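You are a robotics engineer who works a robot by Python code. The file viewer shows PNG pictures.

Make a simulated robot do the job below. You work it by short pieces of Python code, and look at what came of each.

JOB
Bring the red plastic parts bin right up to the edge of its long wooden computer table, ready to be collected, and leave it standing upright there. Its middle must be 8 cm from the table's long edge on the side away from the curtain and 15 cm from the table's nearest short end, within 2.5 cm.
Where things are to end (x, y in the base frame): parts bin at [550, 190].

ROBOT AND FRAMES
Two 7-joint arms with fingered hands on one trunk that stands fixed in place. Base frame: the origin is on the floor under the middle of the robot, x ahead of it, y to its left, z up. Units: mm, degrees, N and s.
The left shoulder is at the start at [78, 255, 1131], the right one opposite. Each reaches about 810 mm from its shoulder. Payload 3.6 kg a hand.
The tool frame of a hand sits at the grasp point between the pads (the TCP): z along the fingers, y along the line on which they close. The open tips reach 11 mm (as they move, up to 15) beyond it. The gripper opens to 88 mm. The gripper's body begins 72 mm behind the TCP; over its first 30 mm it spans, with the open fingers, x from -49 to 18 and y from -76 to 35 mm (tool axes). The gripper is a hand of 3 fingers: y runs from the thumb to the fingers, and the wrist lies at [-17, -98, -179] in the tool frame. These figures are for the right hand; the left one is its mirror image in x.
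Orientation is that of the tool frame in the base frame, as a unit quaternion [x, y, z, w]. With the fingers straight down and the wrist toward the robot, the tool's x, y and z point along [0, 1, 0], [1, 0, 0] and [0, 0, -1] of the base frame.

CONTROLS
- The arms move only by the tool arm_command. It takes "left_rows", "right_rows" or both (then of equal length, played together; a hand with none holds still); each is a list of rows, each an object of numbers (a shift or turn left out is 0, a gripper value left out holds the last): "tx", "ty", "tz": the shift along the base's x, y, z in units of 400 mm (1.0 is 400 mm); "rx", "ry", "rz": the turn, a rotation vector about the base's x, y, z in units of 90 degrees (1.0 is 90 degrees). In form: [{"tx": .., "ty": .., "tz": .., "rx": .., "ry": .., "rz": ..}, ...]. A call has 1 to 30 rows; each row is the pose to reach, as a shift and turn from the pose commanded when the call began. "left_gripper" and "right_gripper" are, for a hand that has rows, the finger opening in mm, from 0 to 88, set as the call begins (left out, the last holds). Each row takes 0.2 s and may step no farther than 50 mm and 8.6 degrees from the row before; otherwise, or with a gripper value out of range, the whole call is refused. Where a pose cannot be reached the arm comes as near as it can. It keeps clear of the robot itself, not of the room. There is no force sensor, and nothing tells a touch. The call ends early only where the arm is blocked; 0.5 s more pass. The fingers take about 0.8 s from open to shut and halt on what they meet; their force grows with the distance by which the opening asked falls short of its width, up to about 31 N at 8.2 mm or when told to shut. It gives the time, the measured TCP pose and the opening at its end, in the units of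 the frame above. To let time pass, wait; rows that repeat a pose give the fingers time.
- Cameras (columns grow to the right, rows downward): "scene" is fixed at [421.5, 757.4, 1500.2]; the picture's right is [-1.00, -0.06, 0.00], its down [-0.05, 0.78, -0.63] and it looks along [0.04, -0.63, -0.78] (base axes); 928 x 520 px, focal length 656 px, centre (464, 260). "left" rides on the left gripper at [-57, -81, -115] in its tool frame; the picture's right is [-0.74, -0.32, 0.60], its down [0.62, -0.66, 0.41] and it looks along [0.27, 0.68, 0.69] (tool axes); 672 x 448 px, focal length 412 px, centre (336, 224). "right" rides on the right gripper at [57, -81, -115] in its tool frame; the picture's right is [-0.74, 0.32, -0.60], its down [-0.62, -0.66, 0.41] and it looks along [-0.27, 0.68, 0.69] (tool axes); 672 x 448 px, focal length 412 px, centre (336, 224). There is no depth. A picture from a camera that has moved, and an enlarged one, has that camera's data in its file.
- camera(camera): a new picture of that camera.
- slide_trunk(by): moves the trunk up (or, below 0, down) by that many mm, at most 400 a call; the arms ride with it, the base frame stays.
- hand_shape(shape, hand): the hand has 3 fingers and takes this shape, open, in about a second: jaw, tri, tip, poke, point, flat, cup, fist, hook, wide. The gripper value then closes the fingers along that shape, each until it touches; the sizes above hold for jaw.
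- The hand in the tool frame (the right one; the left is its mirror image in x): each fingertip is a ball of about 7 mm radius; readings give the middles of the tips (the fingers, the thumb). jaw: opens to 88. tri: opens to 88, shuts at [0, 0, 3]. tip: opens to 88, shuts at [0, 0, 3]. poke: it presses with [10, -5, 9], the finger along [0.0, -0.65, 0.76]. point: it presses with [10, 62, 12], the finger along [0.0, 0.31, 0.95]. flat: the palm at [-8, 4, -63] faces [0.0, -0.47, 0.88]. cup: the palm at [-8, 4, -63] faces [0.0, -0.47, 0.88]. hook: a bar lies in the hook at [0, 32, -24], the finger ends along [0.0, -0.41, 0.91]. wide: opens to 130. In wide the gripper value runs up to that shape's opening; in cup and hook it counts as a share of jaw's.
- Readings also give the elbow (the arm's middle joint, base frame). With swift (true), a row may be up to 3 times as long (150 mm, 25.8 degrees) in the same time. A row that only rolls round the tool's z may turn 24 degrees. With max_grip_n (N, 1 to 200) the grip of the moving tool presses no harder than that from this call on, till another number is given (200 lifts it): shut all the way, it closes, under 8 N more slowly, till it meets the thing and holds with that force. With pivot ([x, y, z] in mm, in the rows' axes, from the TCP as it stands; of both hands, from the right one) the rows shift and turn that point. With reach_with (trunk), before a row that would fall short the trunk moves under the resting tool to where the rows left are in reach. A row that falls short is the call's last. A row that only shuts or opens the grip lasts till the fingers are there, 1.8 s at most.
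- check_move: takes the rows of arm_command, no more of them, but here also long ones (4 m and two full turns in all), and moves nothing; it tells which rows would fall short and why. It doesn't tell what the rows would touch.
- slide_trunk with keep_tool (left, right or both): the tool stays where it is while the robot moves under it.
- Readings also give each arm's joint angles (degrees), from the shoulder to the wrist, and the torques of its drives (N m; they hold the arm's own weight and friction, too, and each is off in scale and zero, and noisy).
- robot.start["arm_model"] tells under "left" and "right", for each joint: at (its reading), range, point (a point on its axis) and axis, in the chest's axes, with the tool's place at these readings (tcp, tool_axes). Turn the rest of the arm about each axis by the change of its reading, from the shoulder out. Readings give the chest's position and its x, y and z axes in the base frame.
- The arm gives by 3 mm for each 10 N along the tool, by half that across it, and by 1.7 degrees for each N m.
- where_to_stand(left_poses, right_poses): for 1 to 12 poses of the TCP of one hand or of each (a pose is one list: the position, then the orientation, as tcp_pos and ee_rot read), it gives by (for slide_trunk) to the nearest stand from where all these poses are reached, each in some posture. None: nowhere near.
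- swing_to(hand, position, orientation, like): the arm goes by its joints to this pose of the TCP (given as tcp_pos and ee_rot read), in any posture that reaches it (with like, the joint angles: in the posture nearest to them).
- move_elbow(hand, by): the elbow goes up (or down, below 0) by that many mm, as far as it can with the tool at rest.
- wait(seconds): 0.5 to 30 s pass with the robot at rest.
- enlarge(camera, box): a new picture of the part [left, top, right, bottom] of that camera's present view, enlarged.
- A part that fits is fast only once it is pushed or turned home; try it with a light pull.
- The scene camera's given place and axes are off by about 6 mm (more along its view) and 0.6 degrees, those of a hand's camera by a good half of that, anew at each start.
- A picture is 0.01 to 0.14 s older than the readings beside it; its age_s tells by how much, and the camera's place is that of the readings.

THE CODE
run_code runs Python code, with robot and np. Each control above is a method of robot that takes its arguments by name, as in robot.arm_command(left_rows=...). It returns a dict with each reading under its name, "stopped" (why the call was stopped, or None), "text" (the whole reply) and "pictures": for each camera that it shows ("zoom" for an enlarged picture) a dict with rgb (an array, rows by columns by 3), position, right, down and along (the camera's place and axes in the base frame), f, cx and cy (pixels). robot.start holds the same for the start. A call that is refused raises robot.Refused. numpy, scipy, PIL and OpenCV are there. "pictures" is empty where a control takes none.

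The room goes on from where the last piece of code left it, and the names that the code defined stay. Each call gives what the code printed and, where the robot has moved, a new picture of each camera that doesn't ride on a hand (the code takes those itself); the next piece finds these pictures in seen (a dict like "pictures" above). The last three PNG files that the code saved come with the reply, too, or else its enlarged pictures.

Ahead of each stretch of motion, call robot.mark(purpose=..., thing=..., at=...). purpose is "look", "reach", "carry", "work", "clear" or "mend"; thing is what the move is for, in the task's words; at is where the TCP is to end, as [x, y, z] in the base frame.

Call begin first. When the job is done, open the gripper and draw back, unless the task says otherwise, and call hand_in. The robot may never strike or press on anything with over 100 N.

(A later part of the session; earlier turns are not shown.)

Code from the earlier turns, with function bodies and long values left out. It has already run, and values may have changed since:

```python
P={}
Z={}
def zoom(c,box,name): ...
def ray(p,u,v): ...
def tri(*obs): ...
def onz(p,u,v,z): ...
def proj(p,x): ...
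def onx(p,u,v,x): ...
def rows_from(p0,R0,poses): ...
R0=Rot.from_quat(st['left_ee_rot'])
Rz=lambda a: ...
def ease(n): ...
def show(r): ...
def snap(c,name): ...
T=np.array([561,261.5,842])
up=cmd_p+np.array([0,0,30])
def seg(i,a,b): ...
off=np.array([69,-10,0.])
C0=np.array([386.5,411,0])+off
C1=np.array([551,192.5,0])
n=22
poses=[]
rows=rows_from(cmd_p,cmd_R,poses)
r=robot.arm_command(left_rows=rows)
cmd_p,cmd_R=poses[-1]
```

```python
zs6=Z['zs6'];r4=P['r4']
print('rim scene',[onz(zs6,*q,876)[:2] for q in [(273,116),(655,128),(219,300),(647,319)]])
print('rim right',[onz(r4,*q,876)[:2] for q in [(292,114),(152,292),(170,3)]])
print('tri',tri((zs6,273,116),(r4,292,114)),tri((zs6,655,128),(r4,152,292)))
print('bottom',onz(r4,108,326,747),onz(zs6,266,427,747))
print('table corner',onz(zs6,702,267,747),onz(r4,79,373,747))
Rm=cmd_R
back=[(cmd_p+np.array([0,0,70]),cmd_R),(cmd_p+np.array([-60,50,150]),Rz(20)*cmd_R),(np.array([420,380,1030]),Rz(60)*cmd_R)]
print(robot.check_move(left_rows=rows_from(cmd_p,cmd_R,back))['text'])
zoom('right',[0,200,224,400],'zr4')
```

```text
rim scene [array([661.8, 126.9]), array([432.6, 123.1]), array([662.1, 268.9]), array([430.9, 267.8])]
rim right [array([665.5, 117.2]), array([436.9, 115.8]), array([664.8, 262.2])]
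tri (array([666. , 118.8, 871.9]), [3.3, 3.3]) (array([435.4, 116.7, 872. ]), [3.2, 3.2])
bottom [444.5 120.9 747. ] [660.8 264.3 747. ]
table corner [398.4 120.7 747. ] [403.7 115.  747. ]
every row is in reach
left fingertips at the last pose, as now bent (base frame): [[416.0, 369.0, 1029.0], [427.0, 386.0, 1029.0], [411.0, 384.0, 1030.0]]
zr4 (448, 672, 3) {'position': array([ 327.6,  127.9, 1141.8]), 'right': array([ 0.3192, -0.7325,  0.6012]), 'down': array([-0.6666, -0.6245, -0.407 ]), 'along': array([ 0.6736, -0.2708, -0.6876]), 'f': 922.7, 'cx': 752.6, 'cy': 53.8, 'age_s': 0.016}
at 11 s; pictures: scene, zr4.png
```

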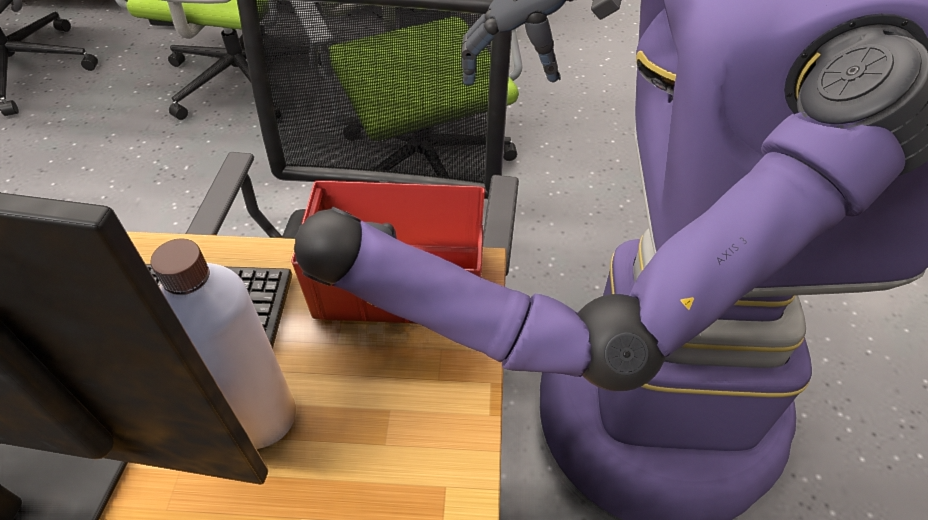

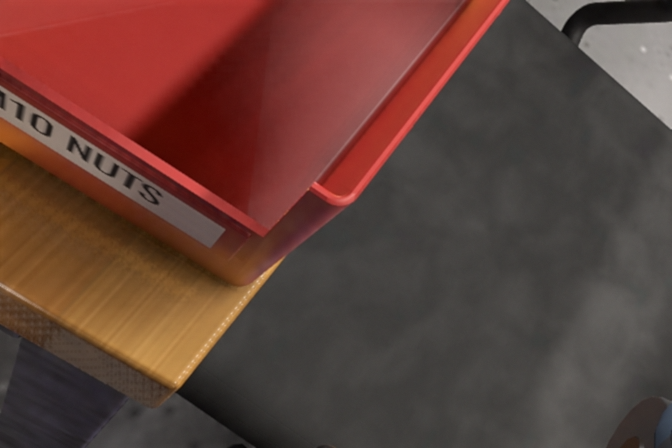

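```python
E=np.array([450,335,1010.])
robot.mark(purpose='clear',thing='red plastic parts bin',at=E.tolist())
r=robot.arm_command(left_rows=[dict(tx=0)],left_gripper=50);show(r)
n=11;poses=[]
for i in range(1,n+1):
    h=seg(i,4,n)
    p=cmd_p+(E-cmd_p)*np.array([h,h,seg(i,0,n)])
    poses.append((p,Rz(30*h)*cmd_R))
r=robot.arm_command(left_rows=rows_from(cmd_p,cmd_R,poses));show(r)
cmd_p,cmd_R=poses[-1]
snap('left','l5');snap('right','r5');zoom('scene',[130,130,570,460],'zs7')
```

```text
{'stopped': None, 'clock': 12.2, 'left_tcp_pos': [561.6, 260.4, 844.0], 'left_ee_rot': [1.0, 0.0, 0.002, -0.001], 'left_width': 48.6, 'left_joint angles': [56.7, 33.2, -31.2, 73.3, 81.8, -93.1, -68.7], 'left_joint torques': [12.46, 5.08, 4.62, 4.23, 0.36, 0.2, 0.0], 'left_elbow': [294.2, 412.8, 966.0], 'left_fingertips': [[-9.7, 32.0, 4.2], [10.7, 32.0, 4.0], [-0.5, -34.1, 3.1]], 'chest position': [61.8, 1.1, 1131.7]}
{'stopped': None, 'clock': 14.9, 'left_tcp_pos': [450.4, 333.8, 1012.0], 'left_ee_rot': [0.966, 0.259, 0.0, 0.0], 'left_width': 49.5, 'left_joint angles': [46.3, 58.3, -7.7, 113.2, 93.2, -95.8, -22.0], 'left_joint torques': [8.16, 9.29, 4.88, 1.41, 0.08, 0.5, 0.0], 'left_elbow': [201.2, 518.8, 1016.8], 'left_fingertips': [[-9.7, 32.0, 4.2], [10.7, 32.0, 4.0], [-0.5, -34.1, 3.1]], 'chest position': [62.0, 1.6, 1133.5]}
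zs7 (520, 928, 3) {'position': array([ 421.5,  757.4, 1500.2]), 'right': array([-0.9981, -0.0609,  0.    ]), 'down': array([-0.0473,  0.7751, -0.6301]), 'along': array([ 0.0384, -0.6289, -0.7765]), 'f': 1034.3, 'cx': 643.6, 'cy': 204.8, 'age_s': 0.092}
at 15 s; pictures: scene, l5.png, r5.png, zs7.png
```

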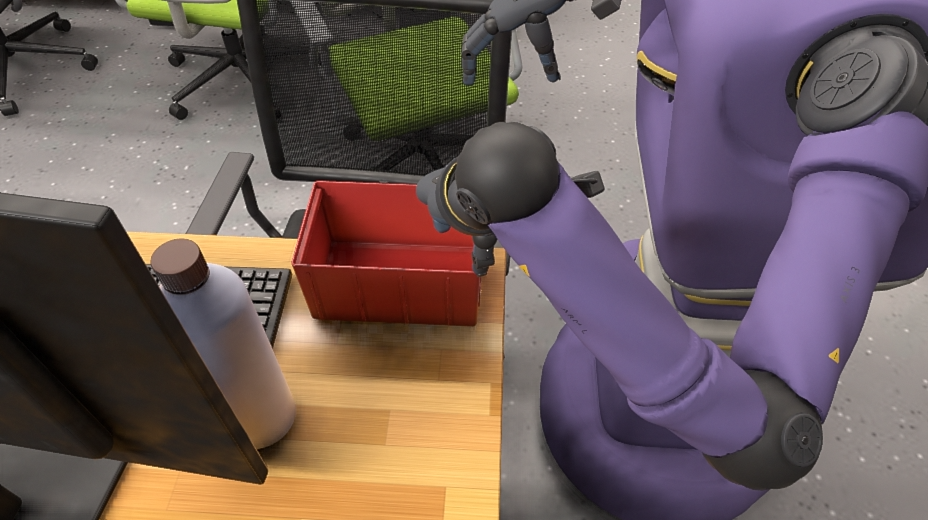

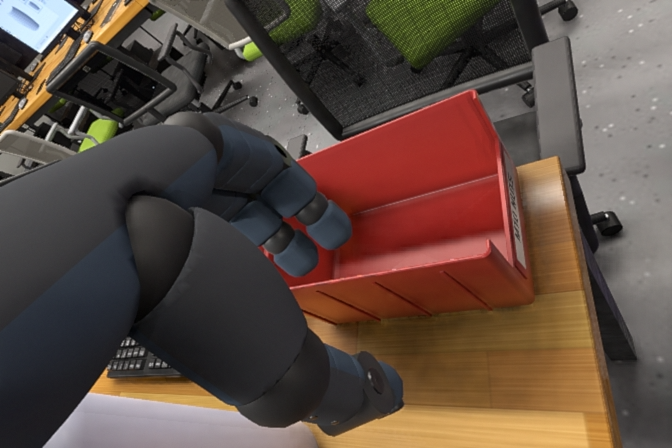

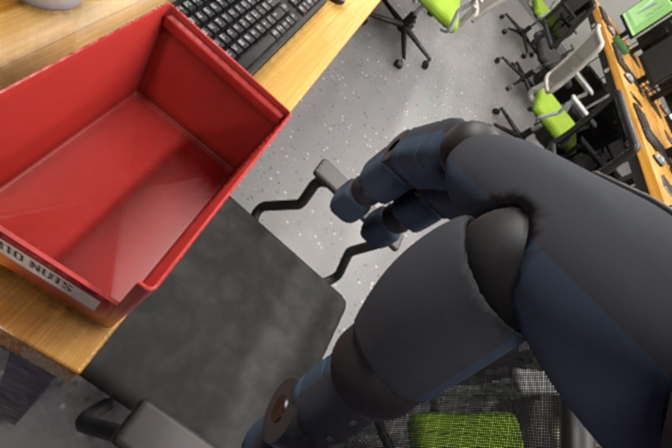

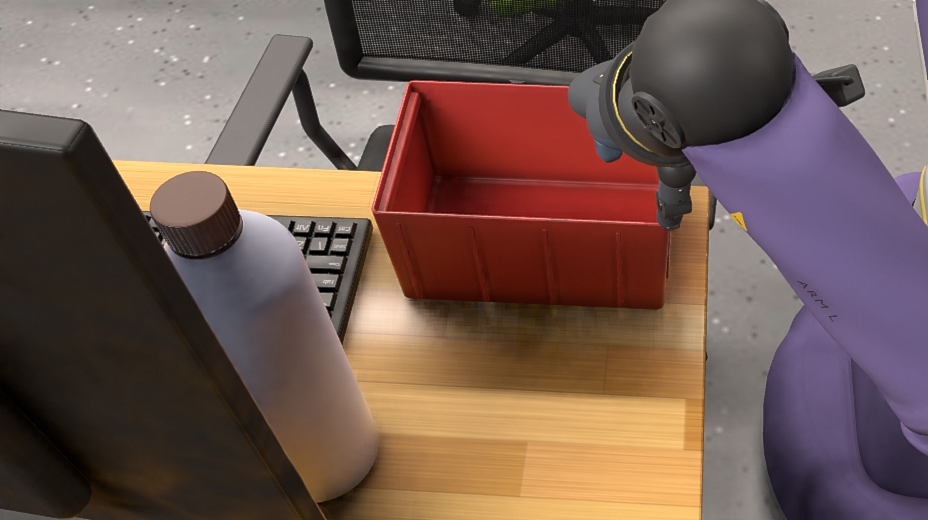

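```python
zs7=Z['zs7'];r5=P['r5'];l5=P['l5']
a=tri((zs7,410,81),(r5,291,114))[0]; b=tri((l5,475,90),(r5,152,292))[0]; c=tri((zs7,372,211),(r5,170,3))[0]
print(a,b,c,'middle',(b+c)/2)
print('corner',tri((l5,559,157),(r5,79,373)),'bottom',onz(zs7,404,298,747),onz(zs7,665,308,747))
```

```text
[665.4 119.4 871.7] [438.1 115.7 874.1] [665.9 264.7 871.6] middle [552.   190.2  872.85]
corner (array([402.8, 115.1, 748.4]), [0.6, 0.6]) bottom [661.4 264.8 747. ] [433.2 261.3 747. ]
at 15 s; pictures: none, as the robot has not moved
```

Request:
hand_in()

```text
Handed in.
```

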